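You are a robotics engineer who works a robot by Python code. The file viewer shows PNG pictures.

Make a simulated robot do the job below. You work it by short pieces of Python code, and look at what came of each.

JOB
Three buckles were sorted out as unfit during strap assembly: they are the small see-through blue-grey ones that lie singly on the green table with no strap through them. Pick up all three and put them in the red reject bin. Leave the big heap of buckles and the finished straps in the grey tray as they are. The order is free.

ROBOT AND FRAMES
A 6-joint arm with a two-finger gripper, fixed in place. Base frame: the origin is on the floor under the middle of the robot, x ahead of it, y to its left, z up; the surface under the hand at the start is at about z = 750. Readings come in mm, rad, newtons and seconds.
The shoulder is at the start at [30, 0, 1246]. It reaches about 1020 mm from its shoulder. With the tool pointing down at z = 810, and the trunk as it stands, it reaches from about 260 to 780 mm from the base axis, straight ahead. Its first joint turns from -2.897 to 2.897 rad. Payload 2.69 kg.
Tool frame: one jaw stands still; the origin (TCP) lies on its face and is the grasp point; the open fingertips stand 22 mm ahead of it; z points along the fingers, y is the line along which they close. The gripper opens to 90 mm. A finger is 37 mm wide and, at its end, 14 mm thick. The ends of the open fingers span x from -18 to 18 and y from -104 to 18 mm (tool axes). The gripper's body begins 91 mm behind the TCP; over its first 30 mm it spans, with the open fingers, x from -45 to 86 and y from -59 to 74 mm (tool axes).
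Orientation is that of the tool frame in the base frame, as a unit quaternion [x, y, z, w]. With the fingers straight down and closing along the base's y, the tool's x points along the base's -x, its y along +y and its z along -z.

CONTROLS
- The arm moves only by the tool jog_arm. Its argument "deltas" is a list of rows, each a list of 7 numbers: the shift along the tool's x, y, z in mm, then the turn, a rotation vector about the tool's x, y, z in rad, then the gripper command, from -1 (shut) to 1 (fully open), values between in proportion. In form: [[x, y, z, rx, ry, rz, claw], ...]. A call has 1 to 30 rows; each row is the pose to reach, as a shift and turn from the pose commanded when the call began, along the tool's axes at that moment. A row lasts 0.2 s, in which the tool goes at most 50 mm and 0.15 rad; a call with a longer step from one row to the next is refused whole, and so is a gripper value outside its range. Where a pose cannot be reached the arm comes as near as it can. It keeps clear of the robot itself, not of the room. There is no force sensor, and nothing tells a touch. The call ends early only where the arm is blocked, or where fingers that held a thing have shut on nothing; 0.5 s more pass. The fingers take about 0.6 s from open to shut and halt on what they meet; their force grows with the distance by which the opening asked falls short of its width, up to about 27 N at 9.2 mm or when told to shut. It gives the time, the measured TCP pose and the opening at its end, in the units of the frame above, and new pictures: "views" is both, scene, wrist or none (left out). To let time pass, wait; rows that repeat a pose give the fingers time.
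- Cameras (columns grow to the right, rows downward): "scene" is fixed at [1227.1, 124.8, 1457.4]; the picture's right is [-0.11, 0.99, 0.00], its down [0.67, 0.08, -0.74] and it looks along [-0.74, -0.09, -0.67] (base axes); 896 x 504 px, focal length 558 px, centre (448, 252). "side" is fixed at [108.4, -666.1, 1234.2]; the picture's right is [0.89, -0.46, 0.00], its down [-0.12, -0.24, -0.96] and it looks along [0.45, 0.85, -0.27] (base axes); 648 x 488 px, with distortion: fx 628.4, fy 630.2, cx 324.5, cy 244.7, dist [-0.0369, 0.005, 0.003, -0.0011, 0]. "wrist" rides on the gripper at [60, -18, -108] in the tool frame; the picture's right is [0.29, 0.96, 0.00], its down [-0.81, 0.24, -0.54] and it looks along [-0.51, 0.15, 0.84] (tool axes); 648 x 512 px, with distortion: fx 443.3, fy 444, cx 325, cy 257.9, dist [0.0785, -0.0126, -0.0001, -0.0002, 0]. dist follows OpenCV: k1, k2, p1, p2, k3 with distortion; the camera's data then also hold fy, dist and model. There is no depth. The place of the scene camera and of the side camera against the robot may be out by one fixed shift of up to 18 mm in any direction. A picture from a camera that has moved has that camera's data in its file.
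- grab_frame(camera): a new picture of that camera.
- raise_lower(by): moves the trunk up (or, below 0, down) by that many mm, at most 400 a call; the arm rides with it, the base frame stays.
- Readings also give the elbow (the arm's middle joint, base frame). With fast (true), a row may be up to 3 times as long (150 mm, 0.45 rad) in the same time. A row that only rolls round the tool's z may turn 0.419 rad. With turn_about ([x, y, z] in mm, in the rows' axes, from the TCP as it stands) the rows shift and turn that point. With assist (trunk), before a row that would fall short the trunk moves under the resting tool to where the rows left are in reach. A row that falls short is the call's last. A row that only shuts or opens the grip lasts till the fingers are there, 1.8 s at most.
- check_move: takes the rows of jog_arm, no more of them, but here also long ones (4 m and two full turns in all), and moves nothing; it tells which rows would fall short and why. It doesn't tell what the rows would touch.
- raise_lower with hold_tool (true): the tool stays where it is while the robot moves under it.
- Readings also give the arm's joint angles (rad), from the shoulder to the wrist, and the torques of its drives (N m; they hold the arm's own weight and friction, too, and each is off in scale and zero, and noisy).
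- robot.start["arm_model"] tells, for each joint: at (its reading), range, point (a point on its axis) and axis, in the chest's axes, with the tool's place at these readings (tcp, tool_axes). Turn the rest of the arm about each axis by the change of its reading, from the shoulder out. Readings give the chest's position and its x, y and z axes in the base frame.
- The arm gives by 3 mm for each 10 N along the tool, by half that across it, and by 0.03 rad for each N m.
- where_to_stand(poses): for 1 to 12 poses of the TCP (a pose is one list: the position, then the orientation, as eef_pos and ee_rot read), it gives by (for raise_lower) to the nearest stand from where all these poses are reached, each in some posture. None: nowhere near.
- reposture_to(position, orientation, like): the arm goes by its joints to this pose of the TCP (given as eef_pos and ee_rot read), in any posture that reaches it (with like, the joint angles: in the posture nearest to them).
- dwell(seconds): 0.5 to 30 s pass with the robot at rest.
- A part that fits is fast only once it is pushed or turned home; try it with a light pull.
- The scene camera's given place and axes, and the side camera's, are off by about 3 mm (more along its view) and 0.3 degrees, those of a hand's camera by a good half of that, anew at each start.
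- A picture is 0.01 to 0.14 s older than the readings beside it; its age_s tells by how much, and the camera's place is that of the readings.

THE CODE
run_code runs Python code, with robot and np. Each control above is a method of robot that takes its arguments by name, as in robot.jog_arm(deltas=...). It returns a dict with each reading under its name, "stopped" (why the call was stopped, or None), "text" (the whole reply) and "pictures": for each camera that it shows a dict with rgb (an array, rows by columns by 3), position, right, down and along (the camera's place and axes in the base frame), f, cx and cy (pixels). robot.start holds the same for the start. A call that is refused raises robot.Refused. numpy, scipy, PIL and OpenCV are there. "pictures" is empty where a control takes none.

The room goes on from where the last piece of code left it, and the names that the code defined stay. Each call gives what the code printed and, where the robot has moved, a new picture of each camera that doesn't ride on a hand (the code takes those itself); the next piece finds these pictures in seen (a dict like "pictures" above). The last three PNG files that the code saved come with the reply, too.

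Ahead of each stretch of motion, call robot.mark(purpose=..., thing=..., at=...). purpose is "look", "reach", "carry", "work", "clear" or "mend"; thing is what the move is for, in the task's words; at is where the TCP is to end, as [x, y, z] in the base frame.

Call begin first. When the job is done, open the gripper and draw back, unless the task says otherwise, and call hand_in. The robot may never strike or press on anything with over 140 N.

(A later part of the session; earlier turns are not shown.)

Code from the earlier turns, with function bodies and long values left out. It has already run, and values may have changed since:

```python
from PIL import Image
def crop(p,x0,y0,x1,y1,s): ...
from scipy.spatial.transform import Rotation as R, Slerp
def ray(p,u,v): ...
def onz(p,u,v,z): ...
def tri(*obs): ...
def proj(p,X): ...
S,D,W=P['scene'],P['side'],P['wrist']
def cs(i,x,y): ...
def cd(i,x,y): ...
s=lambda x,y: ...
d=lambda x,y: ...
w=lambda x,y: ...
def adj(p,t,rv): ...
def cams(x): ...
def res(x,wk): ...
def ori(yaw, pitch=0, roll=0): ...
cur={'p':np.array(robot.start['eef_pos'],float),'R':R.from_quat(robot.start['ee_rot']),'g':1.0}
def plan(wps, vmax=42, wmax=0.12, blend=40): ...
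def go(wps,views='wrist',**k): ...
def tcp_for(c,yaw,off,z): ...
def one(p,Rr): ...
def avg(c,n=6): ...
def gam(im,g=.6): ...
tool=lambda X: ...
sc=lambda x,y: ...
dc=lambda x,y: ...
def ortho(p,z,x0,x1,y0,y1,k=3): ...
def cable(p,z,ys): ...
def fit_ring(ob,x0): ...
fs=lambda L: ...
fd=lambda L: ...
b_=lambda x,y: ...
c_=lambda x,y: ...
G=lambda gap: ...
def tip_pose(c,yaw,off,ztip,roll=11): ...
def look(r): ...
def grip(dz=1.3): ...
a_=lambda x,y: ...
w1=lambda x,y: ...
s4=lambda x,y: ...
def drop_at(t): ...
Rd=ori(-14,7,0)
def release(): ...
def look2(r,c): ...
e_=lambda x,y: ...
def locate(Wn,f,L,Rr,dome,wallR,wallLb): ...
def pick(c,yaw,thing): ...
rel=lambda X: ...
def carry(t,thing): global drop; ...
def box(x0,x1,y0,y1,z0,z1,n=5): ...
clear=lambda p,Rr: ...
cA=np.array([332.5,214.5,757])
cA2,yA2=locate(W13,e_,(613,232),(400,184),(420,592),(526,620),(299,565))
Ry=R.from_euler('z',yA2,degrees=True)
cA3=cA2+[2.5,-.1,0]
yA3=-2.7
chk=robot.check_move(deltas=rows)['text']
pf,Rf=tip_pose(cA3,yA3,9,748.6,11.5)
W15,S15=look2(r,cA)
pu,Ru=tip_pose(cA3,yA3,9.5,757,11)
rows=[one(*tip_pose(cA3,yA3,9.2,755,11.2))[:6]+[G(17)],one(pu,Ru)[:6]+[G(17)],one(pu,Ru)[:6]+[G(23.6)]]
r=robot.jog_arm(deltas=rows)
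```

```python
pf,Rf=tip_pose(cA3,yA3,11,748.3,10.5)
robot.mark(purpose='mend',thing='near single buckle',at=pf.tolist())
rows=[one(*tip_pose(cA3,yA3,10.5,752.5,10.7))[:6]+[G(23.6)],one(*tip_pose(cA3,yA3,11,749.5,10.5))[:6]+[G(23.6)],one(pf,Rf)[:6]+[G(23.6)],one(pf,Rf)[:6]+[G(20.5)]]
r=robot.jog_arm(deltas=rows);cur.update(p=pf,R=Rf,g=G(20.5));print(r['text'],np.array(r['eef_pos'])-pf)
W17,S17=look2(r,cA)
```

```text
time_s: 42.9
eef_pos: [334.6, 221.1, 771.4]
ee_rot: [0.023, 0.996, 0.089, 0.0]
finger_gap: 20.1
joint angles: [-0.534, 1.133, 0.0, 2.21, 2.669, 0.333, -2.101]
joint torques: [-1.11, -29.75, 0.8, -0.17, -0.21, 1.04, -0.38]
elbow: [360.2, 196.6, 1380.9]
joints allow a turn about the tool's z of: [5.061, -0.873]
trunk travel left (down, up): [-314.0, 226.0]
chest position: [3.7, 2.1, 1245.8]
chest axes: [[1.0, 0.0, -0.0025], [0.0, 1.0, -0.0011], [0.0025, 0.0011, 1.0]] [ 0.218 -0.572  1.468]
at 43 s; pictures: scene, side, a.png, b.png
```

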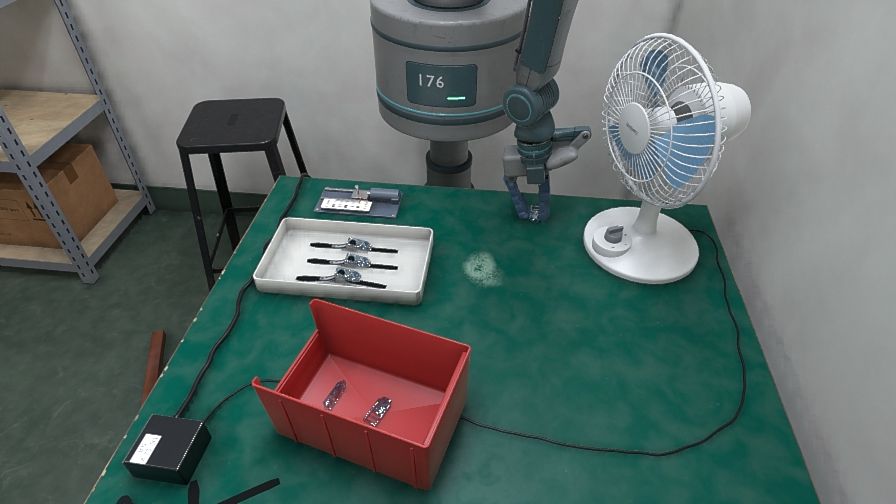

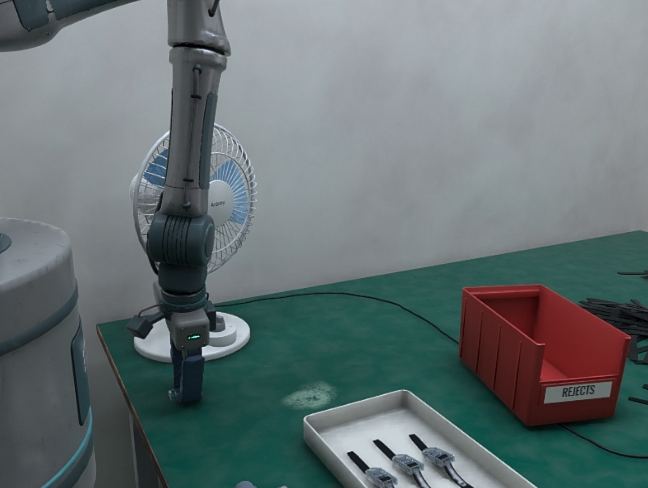

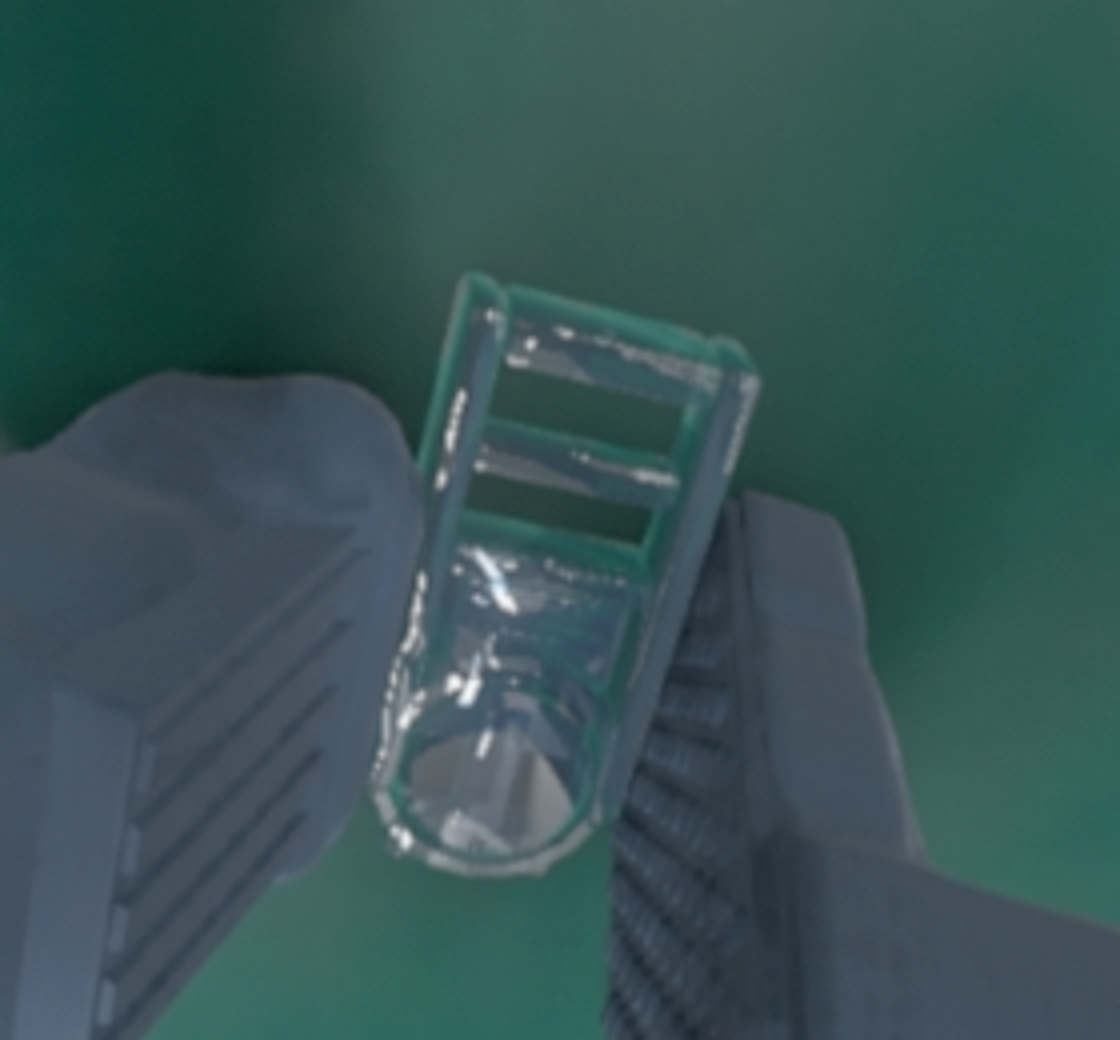

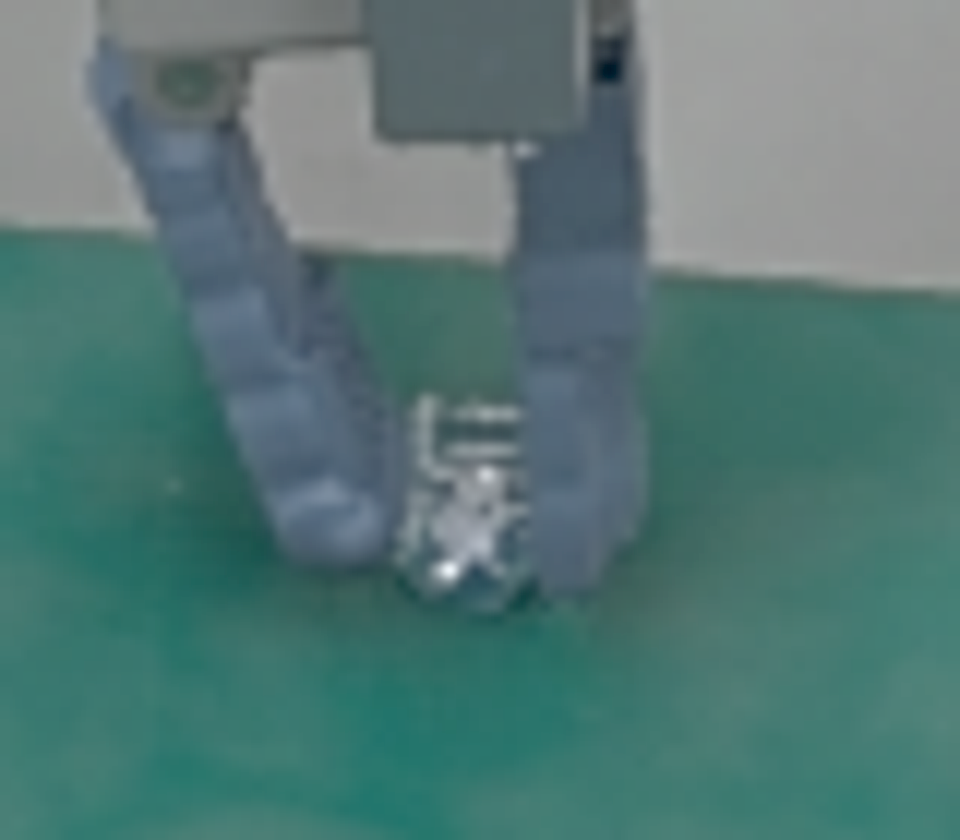

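```python
r=robot.jog_arm(deltas=[[0,0,0,0,0,0,G(17.3)]]);cur['g']=G(17.3);print(r['text'],np.array(r['eef_pos'])-cur['p'])
W18,S18=look2(r,cA)
```

```text
time_s: 43.7
eef_pos: [333.3, 218.9, 773.6]
ee_rot: [0.024, 0.996, 0.086, 0.002]
finger_gap: 17.7
joint angles: [-0.538, 1.126, 0.0, 2.213, 2.681, 0.328, -2.112]
joint torques: [-1.39, -27.29, 1.28, -1.12, -0.2, 1.11, -0.25]
elbow: [358.1, 195.4, 1384.7]
joints allow a turn about the tool's z of: [5.061, -0.873]
trunk travel left (down, up): [-314.0, 226.0]
chest position: [2.2, 0.6, 1245.7]
chest axes: [[1.0, -0.0001, -0.0022], [0.0001, 1.0, -0.0007], [0.0022, 0.0007, 1.0]] [-1.082 -2.772  3.668]
at 44 s; pictures: scene, side, a.png, b.png
```

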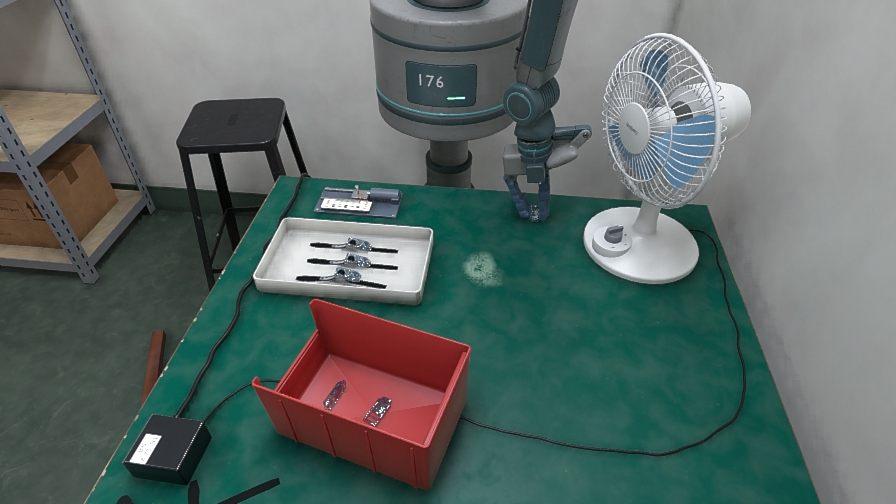

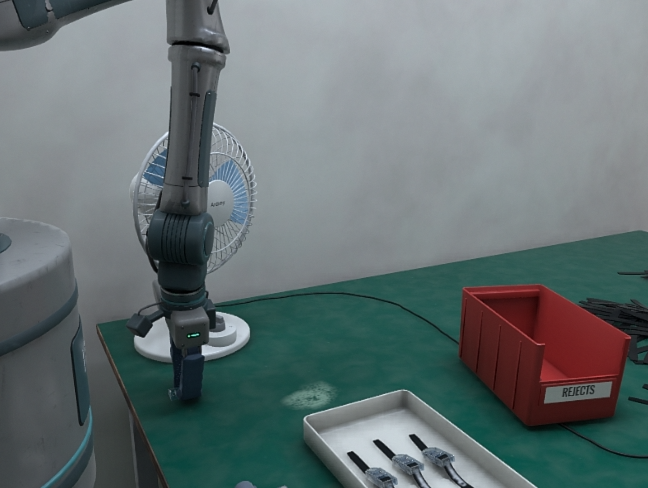

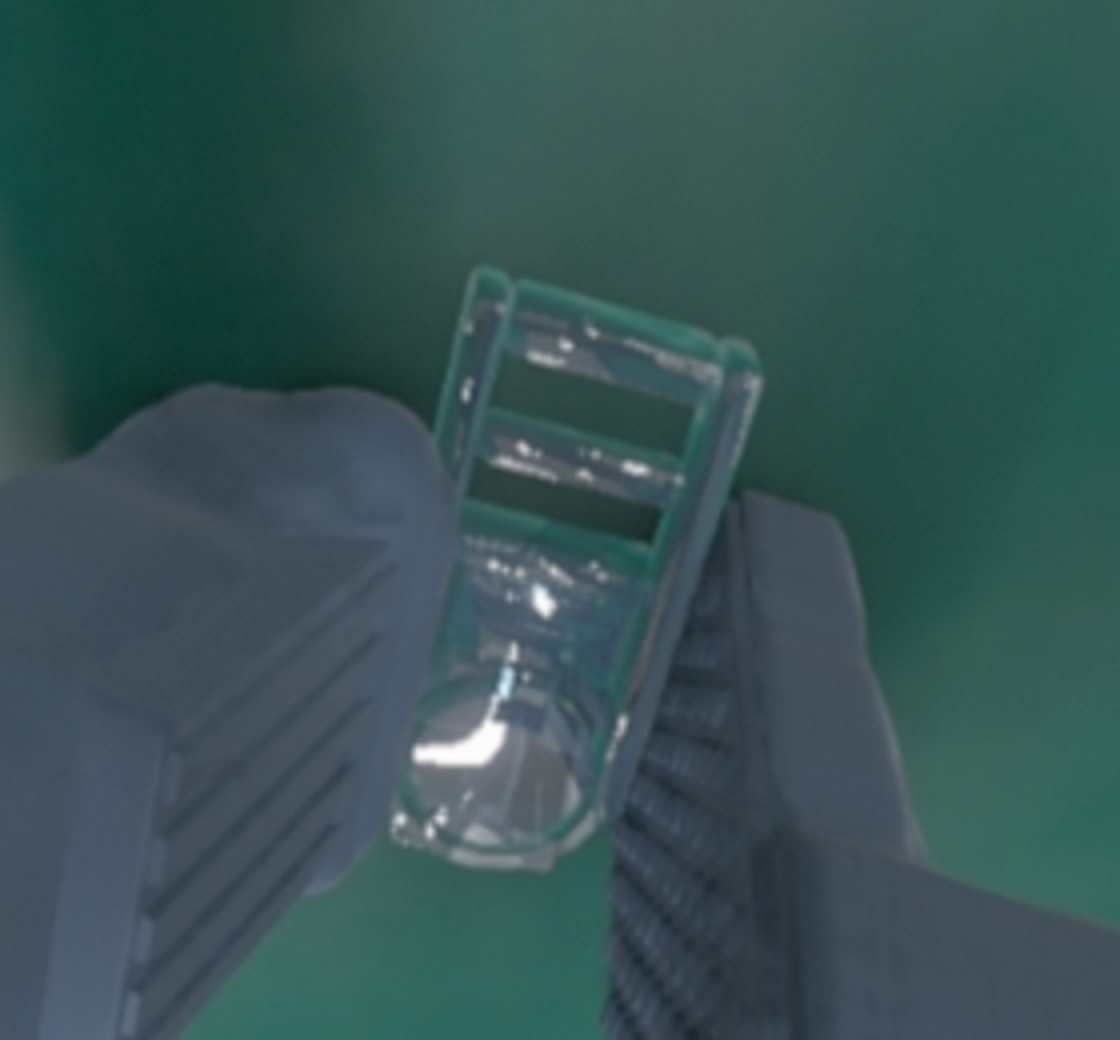

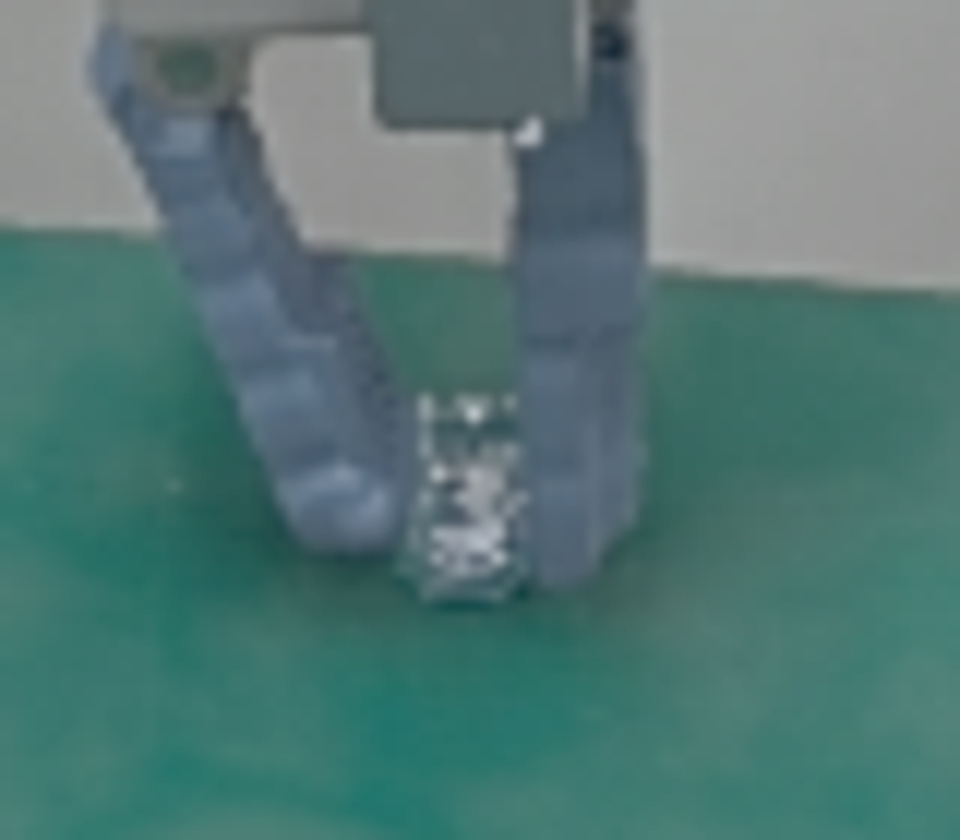

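```python
pf=cur['p']+Ry.apply([0,-.6,1.5]);Rf=cur['R']
robot.mark(purpose='mend',thing='near single buckle',at=pf.tolist())
up=one(cur['p']+Ry.apply([0,-1.1,4.2]),Rf)[:6];dn=one(pf,Rf)[:6]
r=robot.jog_arm(deltas=[up+[G(17.3)],up+[G(25)],dn+[G(25)]]);cur.update(p=pf,R=Rf,g=G(25));print(r['text'],np.array(r['eef_pos'])-pf)
W19,S19=look2(r,cA)
```

```text
time_s: 45.0
eef_pos: [334.4, 219.4, 772.4]
ee_rot: [0.023, 0.996, 0.089, 0.001]
finger_gap: 24.8
joint angles: [-0.532, 1.131, 0.0, 2.213, 2.669, 0.335, -2.105]
joint torques: [0.09, -32.19, 1.42, 1.14, -0.06, 0.28, -0.35]
elbow: [361.8, 195.8, 1379.6]
joints allow a turn about the tool's z of: [5.061, -0.873]
trunk travel left (down, up): [-314.0, 226.0]
chest position: [3.5, 0.4, 1245.9]
chest axes: [[1.0, 0.0, -0.0028], [0.0, 1.0, -0.0013], [0.0028, 0.0013, 1.0]] [ 0.045 -1.673  0.968]
at 45 s; pictures: scene, side, a.png, b.png
```

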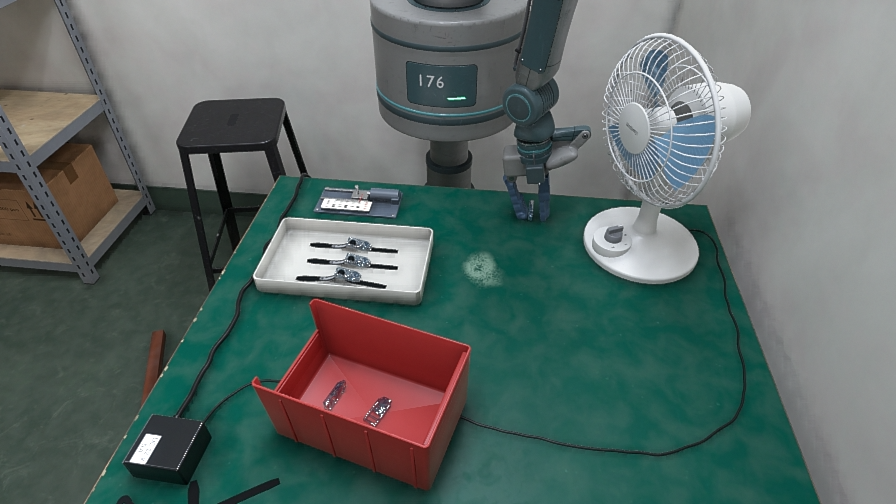

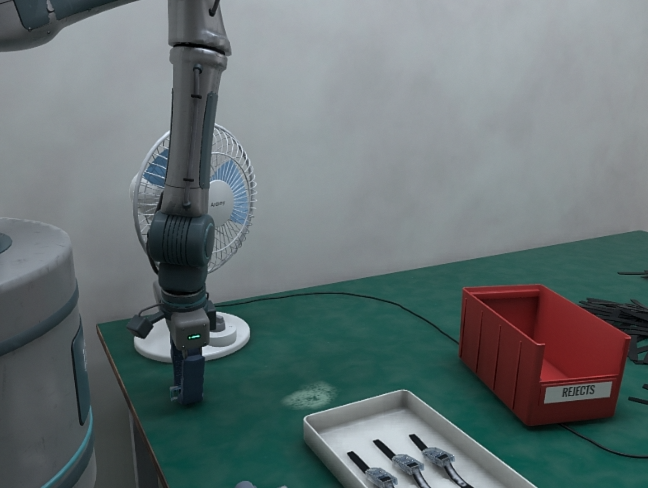

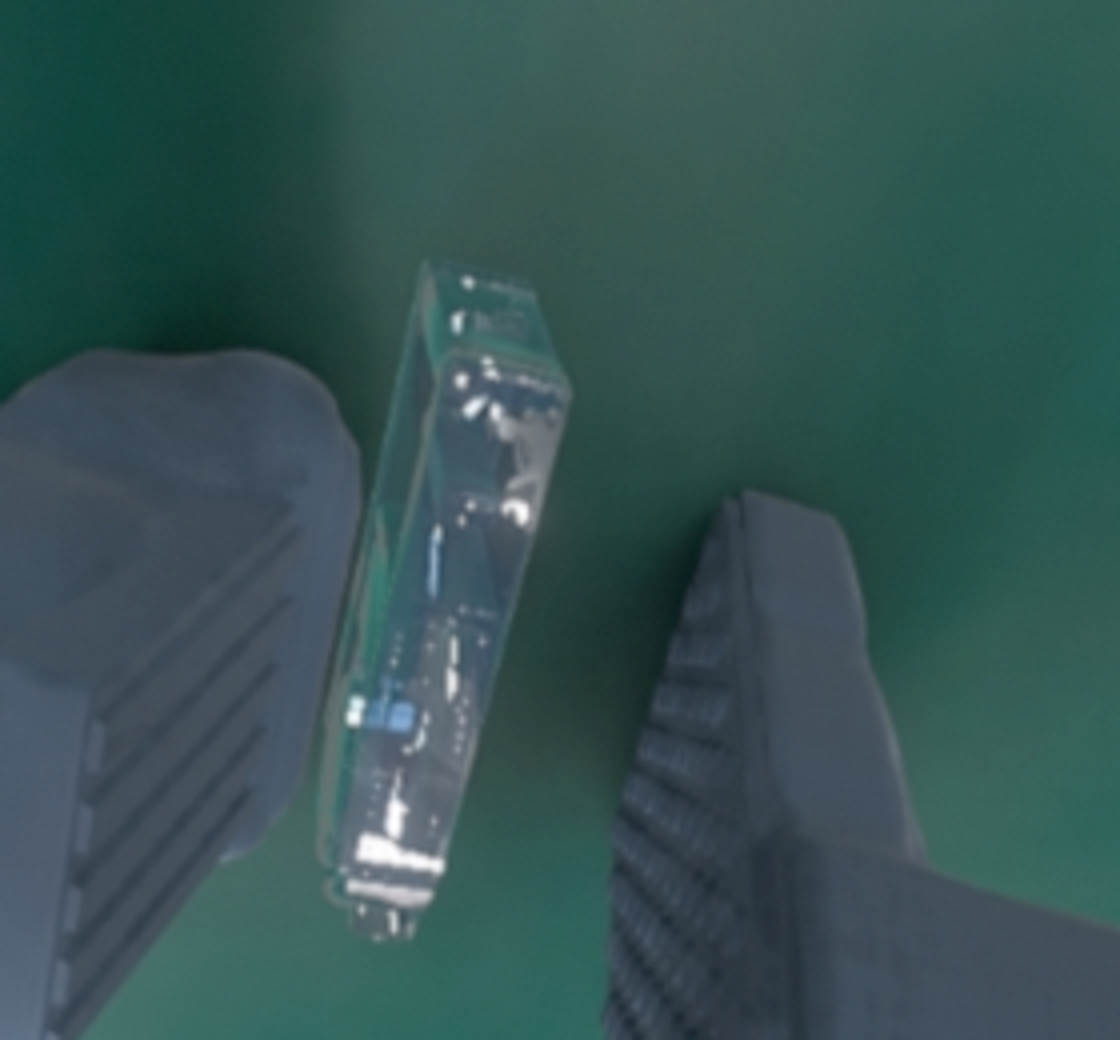

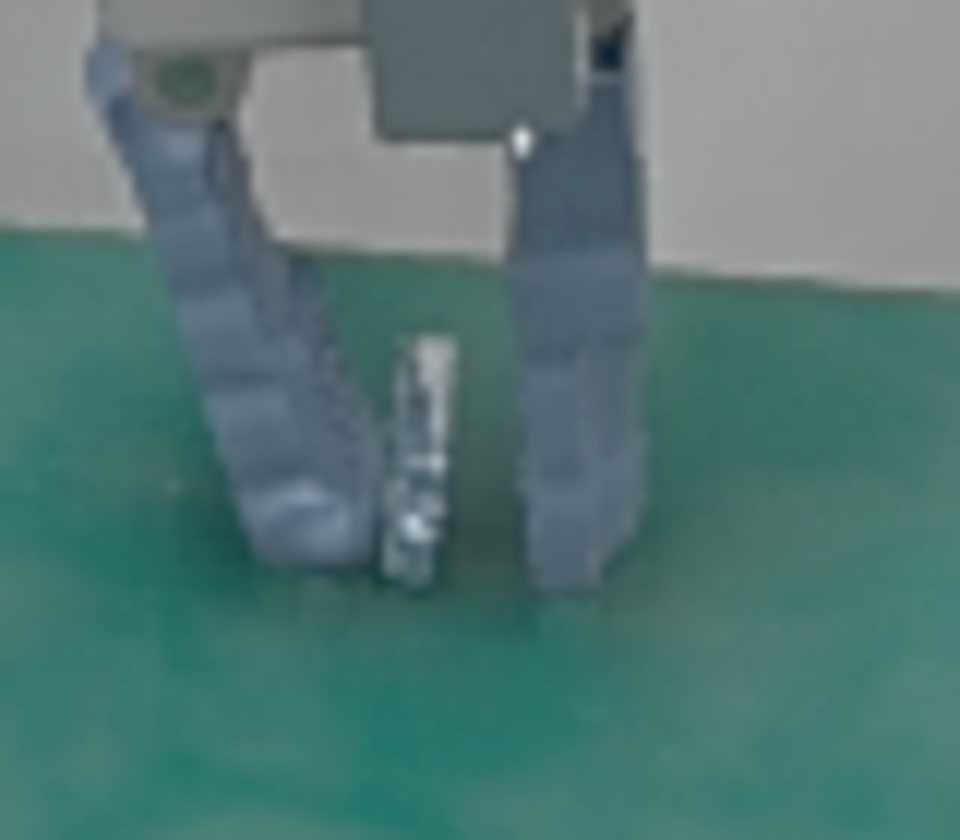

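```python
tip=np.array(r['eef_pos'])+R.from_quat(r['ee_rot']).apply([0,0,22])
Q=[rel(onz(W19,*e_(*q),770)) for q in [(572,390),(445,870),(440,352)]];print(tip,Q)
sh=(Q[0][1]+Q[1][1])/2+4.4;print(sh);assert -16<sh<-10
pf=cur['p']+Ry.apply([-1.5,sh,0]);Rf=ori(yA3,0,11)
robot.mark(purpose='mend',thing='near single buckle',at=(pf-[0,0,1.2]).tolist())
rows=plan([(pf,Rf,G(25))],vmax=8)
dn=one(pf-[0,0,1.2],Rf)[:6]
rows+=[dn+[G(14)],dn+[G(5)]]
r=robot.jog_arm(deltas=rows);cur.update(p=pf-[0,0,1.2],R=Rf,g=G(5));print(len(rows),r['text'],np.array(r['eef_pos'])-cur['p'])
W20,S20=look2(r,cA)
```

```text
[334.534 223.298 750.748] [array([-27.4, -16.8,  19.3]), array([  9. , -16.5,  19.3]), array([-27.7, -25.2,  19.3])]
-12.249999999999998
6 time_s: 46.6
eef_pos: [332.1, 207.5, 771.8]
ee_rot: [0.024, 0.995, 0.093, 0.003]
finger_gap: 8.3
joint angles: [-0.503, 1.134, 0.0, 2.236, 2.686, 0.367, -2.155]
joint torques: [0.34, -29.66, 0.89, 0.59, -0.15, 0.42, -0.24]
elbow: [368.7, 185.2, 1378.6]
joints allow a turn about the tool's z of: [5.061, -0.873]
trunk travel left (down, up): [-314.0, 226.0]
chest position: [3.4, 0.3, 1245.9]
chest axes: [[1.0, 0.0, -0.0027], [0.0, 1.0, -0.0013], [0.0027, 0.0013, 1.0]] [-0.205 -1.403  1.568]
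at 47 s; pictures: scene, side, a.png, b.png
```

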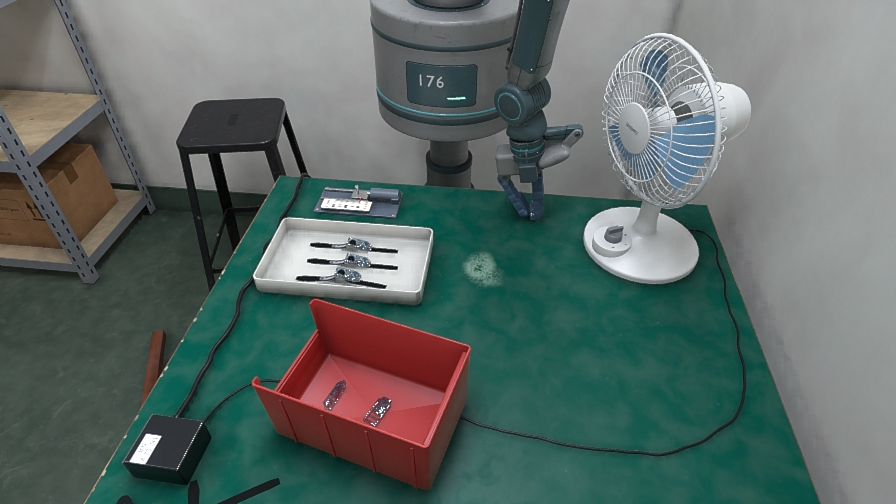

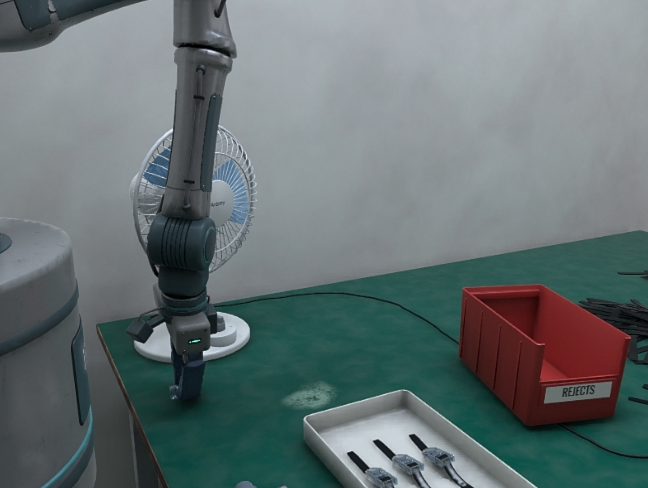

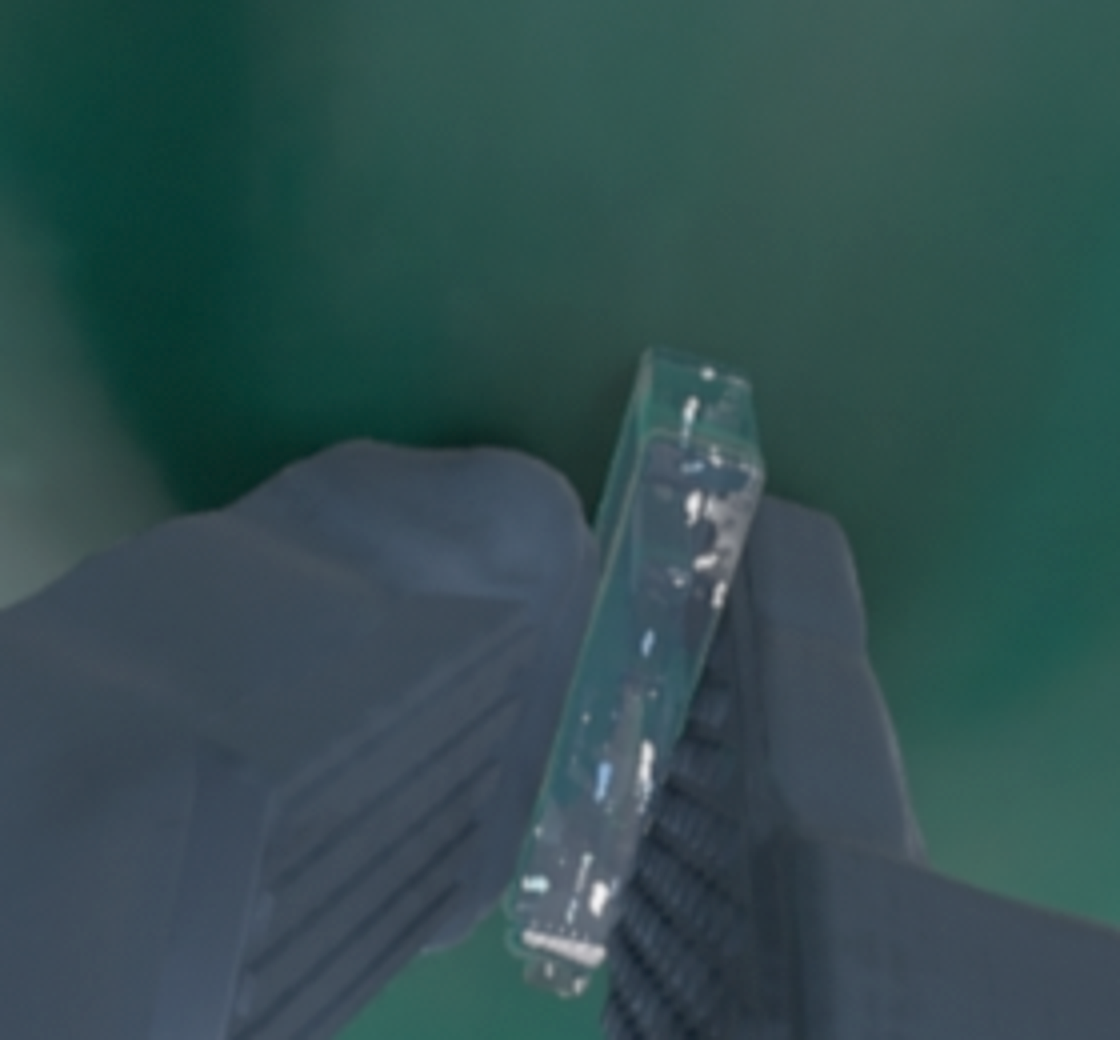

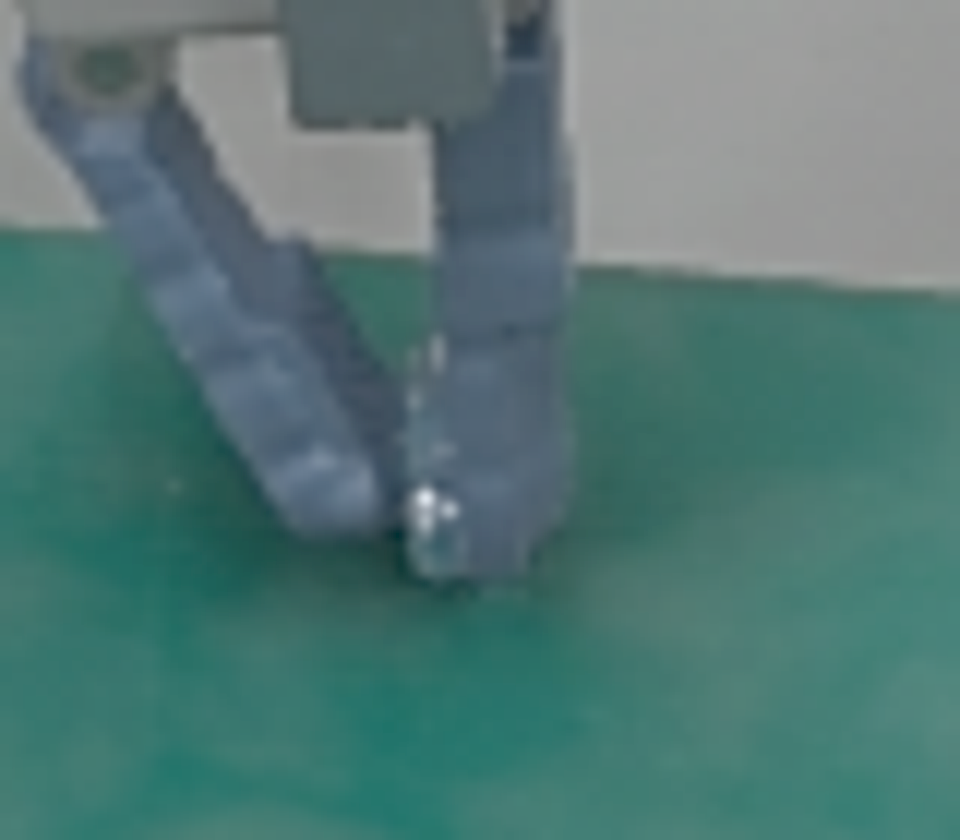

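```python
drop=drop_at(-16);g=cur['g']
wps=[(cur['p']+[15,-18,72],ori(-4,0,15),g),(np.array([670,30,932.]),ori(-11,5,6),g),(drop+[-4,0,130],Rd,g),(drop,Rd,g)]
rows=plan(wps,blend=50)
print([min(clear(cur['p']+cur['R'].apply(q[:3]),cur['R']*R.from_rotvec(q[3:6]))) for q in rows])
chk=robot.check_move(deltas=rows)['text'];print(chk);assert 'every row' in chk
robot.mark(purpose='carry',thing='near single buckle',at=drop.tolist())
r=go(wps,blend=50)
gam(Image.fromarray(r['pictures']['wrist']['rgb']),.8).save('a.png')
```

```text
[31, 36, 51, 68, 90, 116, 143, 169, 197, 227, 257, 288, 318, 349, 376, 391, 395, 396, 394, 393]
every row is in reach
time_s: 51.8
eef_pos: [796.4, -25.9, 806.0]
ee_rot: [0.121, 0.991, -0.007, 0.06]
finger_gap: 8.3
joint angles: [0.028, 1.506, 0.0, 0.686, -0.033, 0.827, 0.236]
joint torques: [0.42, -45.37, 1.29, -14.24, -0.17, 0.05, -0.35]
elbow: [437.5, -9.2, 1229.1]
joints allow a turn about the tool's z of: [2.618, -3.142]
trunk travel left (down, up): [-314.0, 226.0]
chest position: [6.5, -0.1, 1245.7]
chest axes: [[1.0, 0.0, -0.0044], [0.0, 1.0, 0.0001], [0.0044, -0.0001, 1.0]]
stopped None err [-2.648  1.604  2.   ] [0.001 0.001 0.001]
at 52 s; pictures: scene, side, a.png
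```

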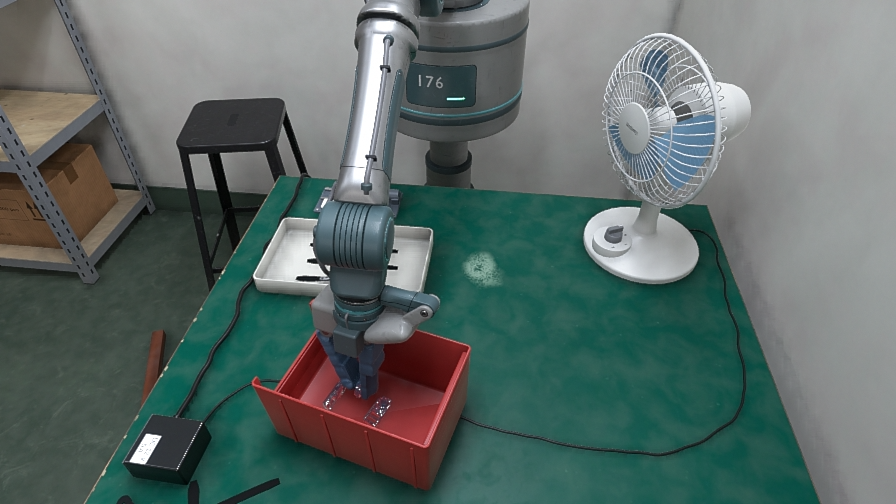

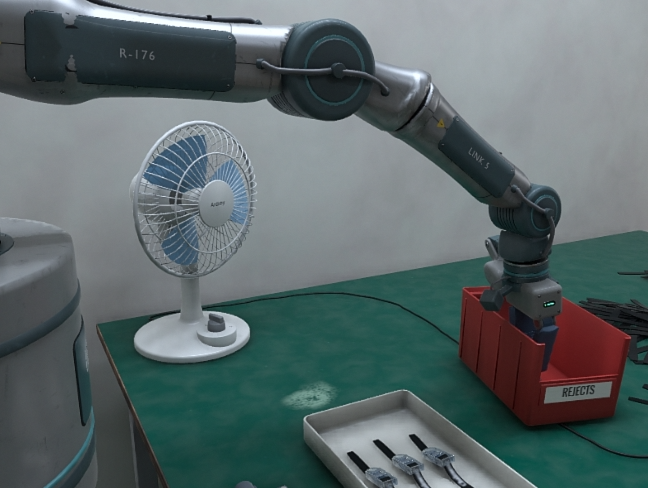

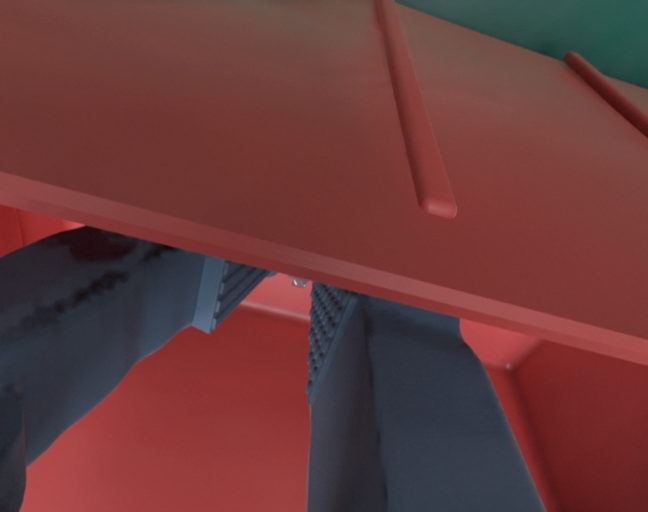

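```python
end=np.array([690,10,1050.])
robot.mark(purpose='clear',thing='near single buckle',at=end.tolist())
print(robot.jog_arm(deltas=[[0,0,0,0,0,0,G(22)]])['finger_gap']);cur['g']=G(22)
r=go([(drop+[-4,0,145],Rd,G(22)),(end,ori(-10,3,0),1)],blend=45)
Sf=avg('scene')
gam(crop(Sf,240,280,490,504,4),.8).save('a.png')
Image.fromarray(np.clip(np.abs(Sf['rgb'].astype(int)-S['rgb'])*3,0,255).astype(np.uint8)).save('b.png')
Image.fromarray(r['pictures']['wrist']['rgb']).save('c.png')
```

```text
22.5
time_s: 54.8
eef_pos: [687.9, 10.3, 1050.2]
ee_rot: [0.089, 0.996, -0.004, 0.029]
finger_gap: 89.8
joint angles: [-0.021, 0.817, 0.0, 1.428, -0.019, 0.838, 0.213]
joint torques: [-0.02, -37.79, 1.39, -14.44, -0.16, 0.14, -0.31]
elbow: [350.2, 8.4, 1496.3]
joints allow a turn about the tool's z of: [2.793, -3.142]
trunk travel left (down, up): [-314.0, 226.0]
chest position: [5.2, -0.0, 1245.3]
chest axes: [[1.0, 0.0, -0.0038], [0.0, 1.0, -0.0001], [0.0038, 0.0001, 1.0]]
stopped None err [-2.1  0.3  0.2] [-0.004 -0.006 -0.004]
at 55 s; pictures: scene, side, a.png, b.png, c.png
```

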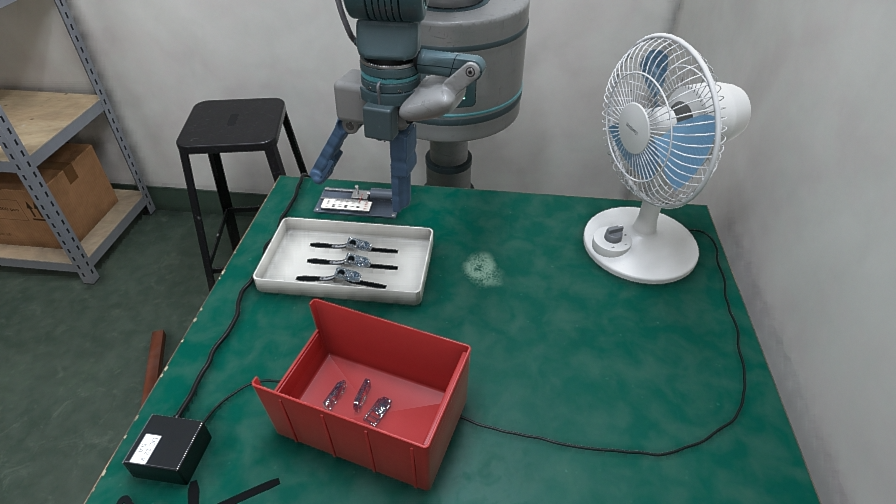

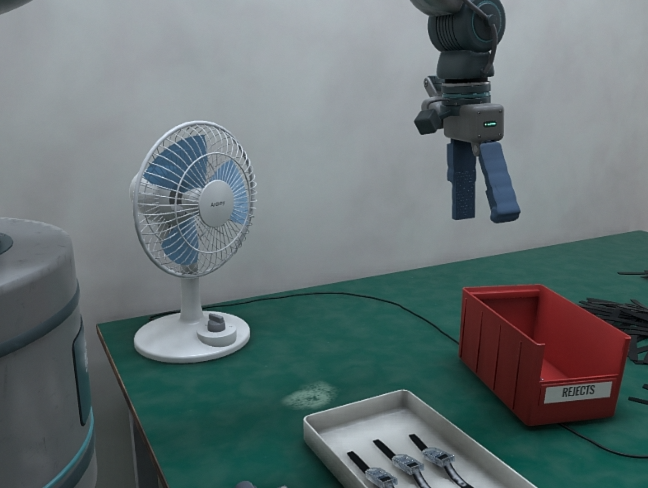

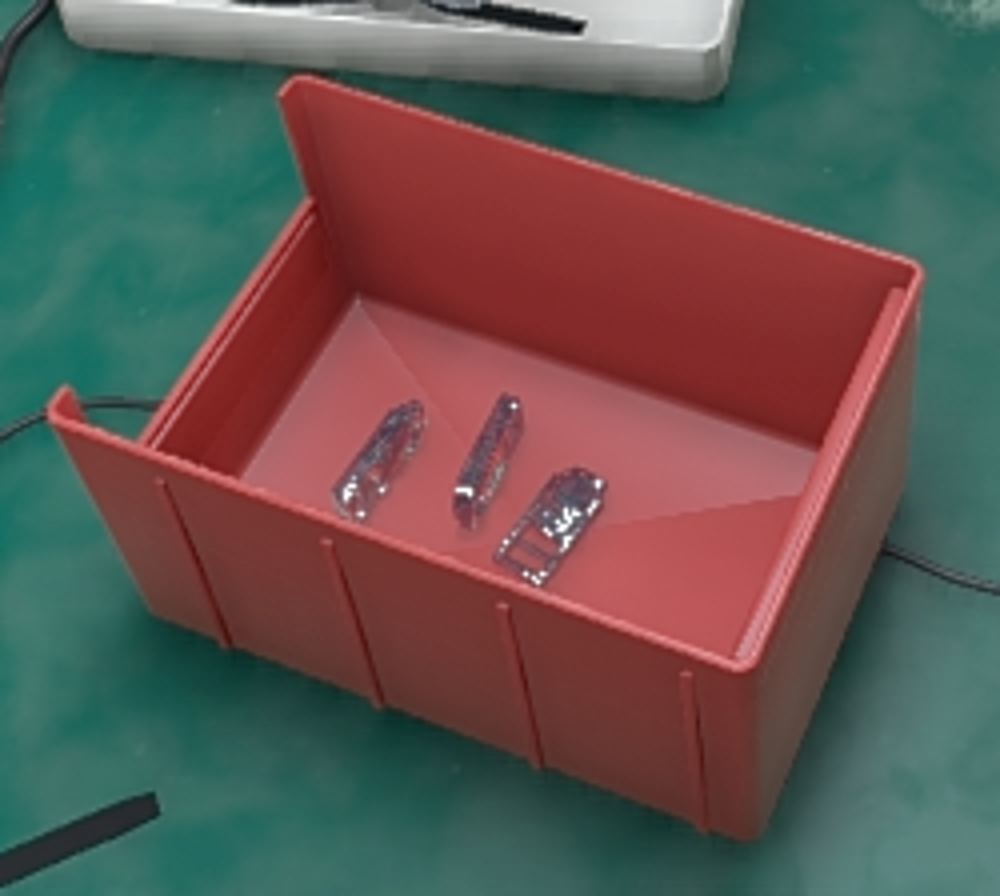

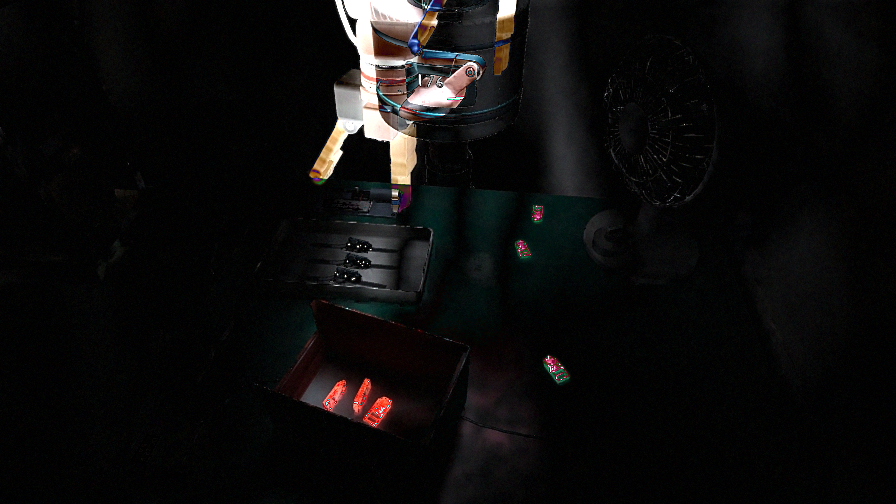

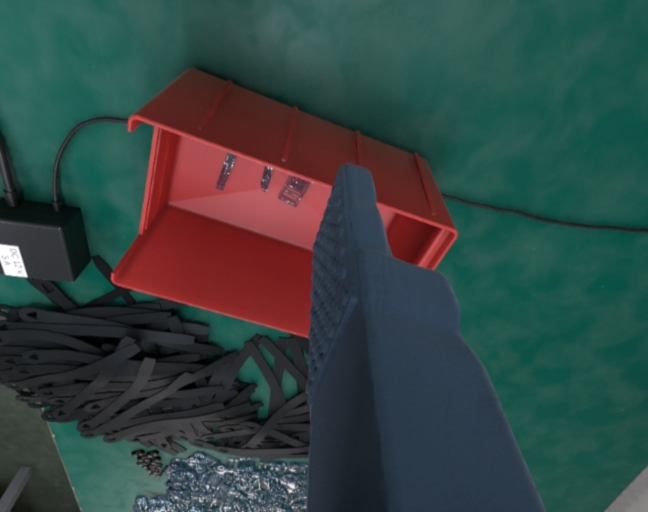

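Request:
hand_in()

```text
Handed in.
```

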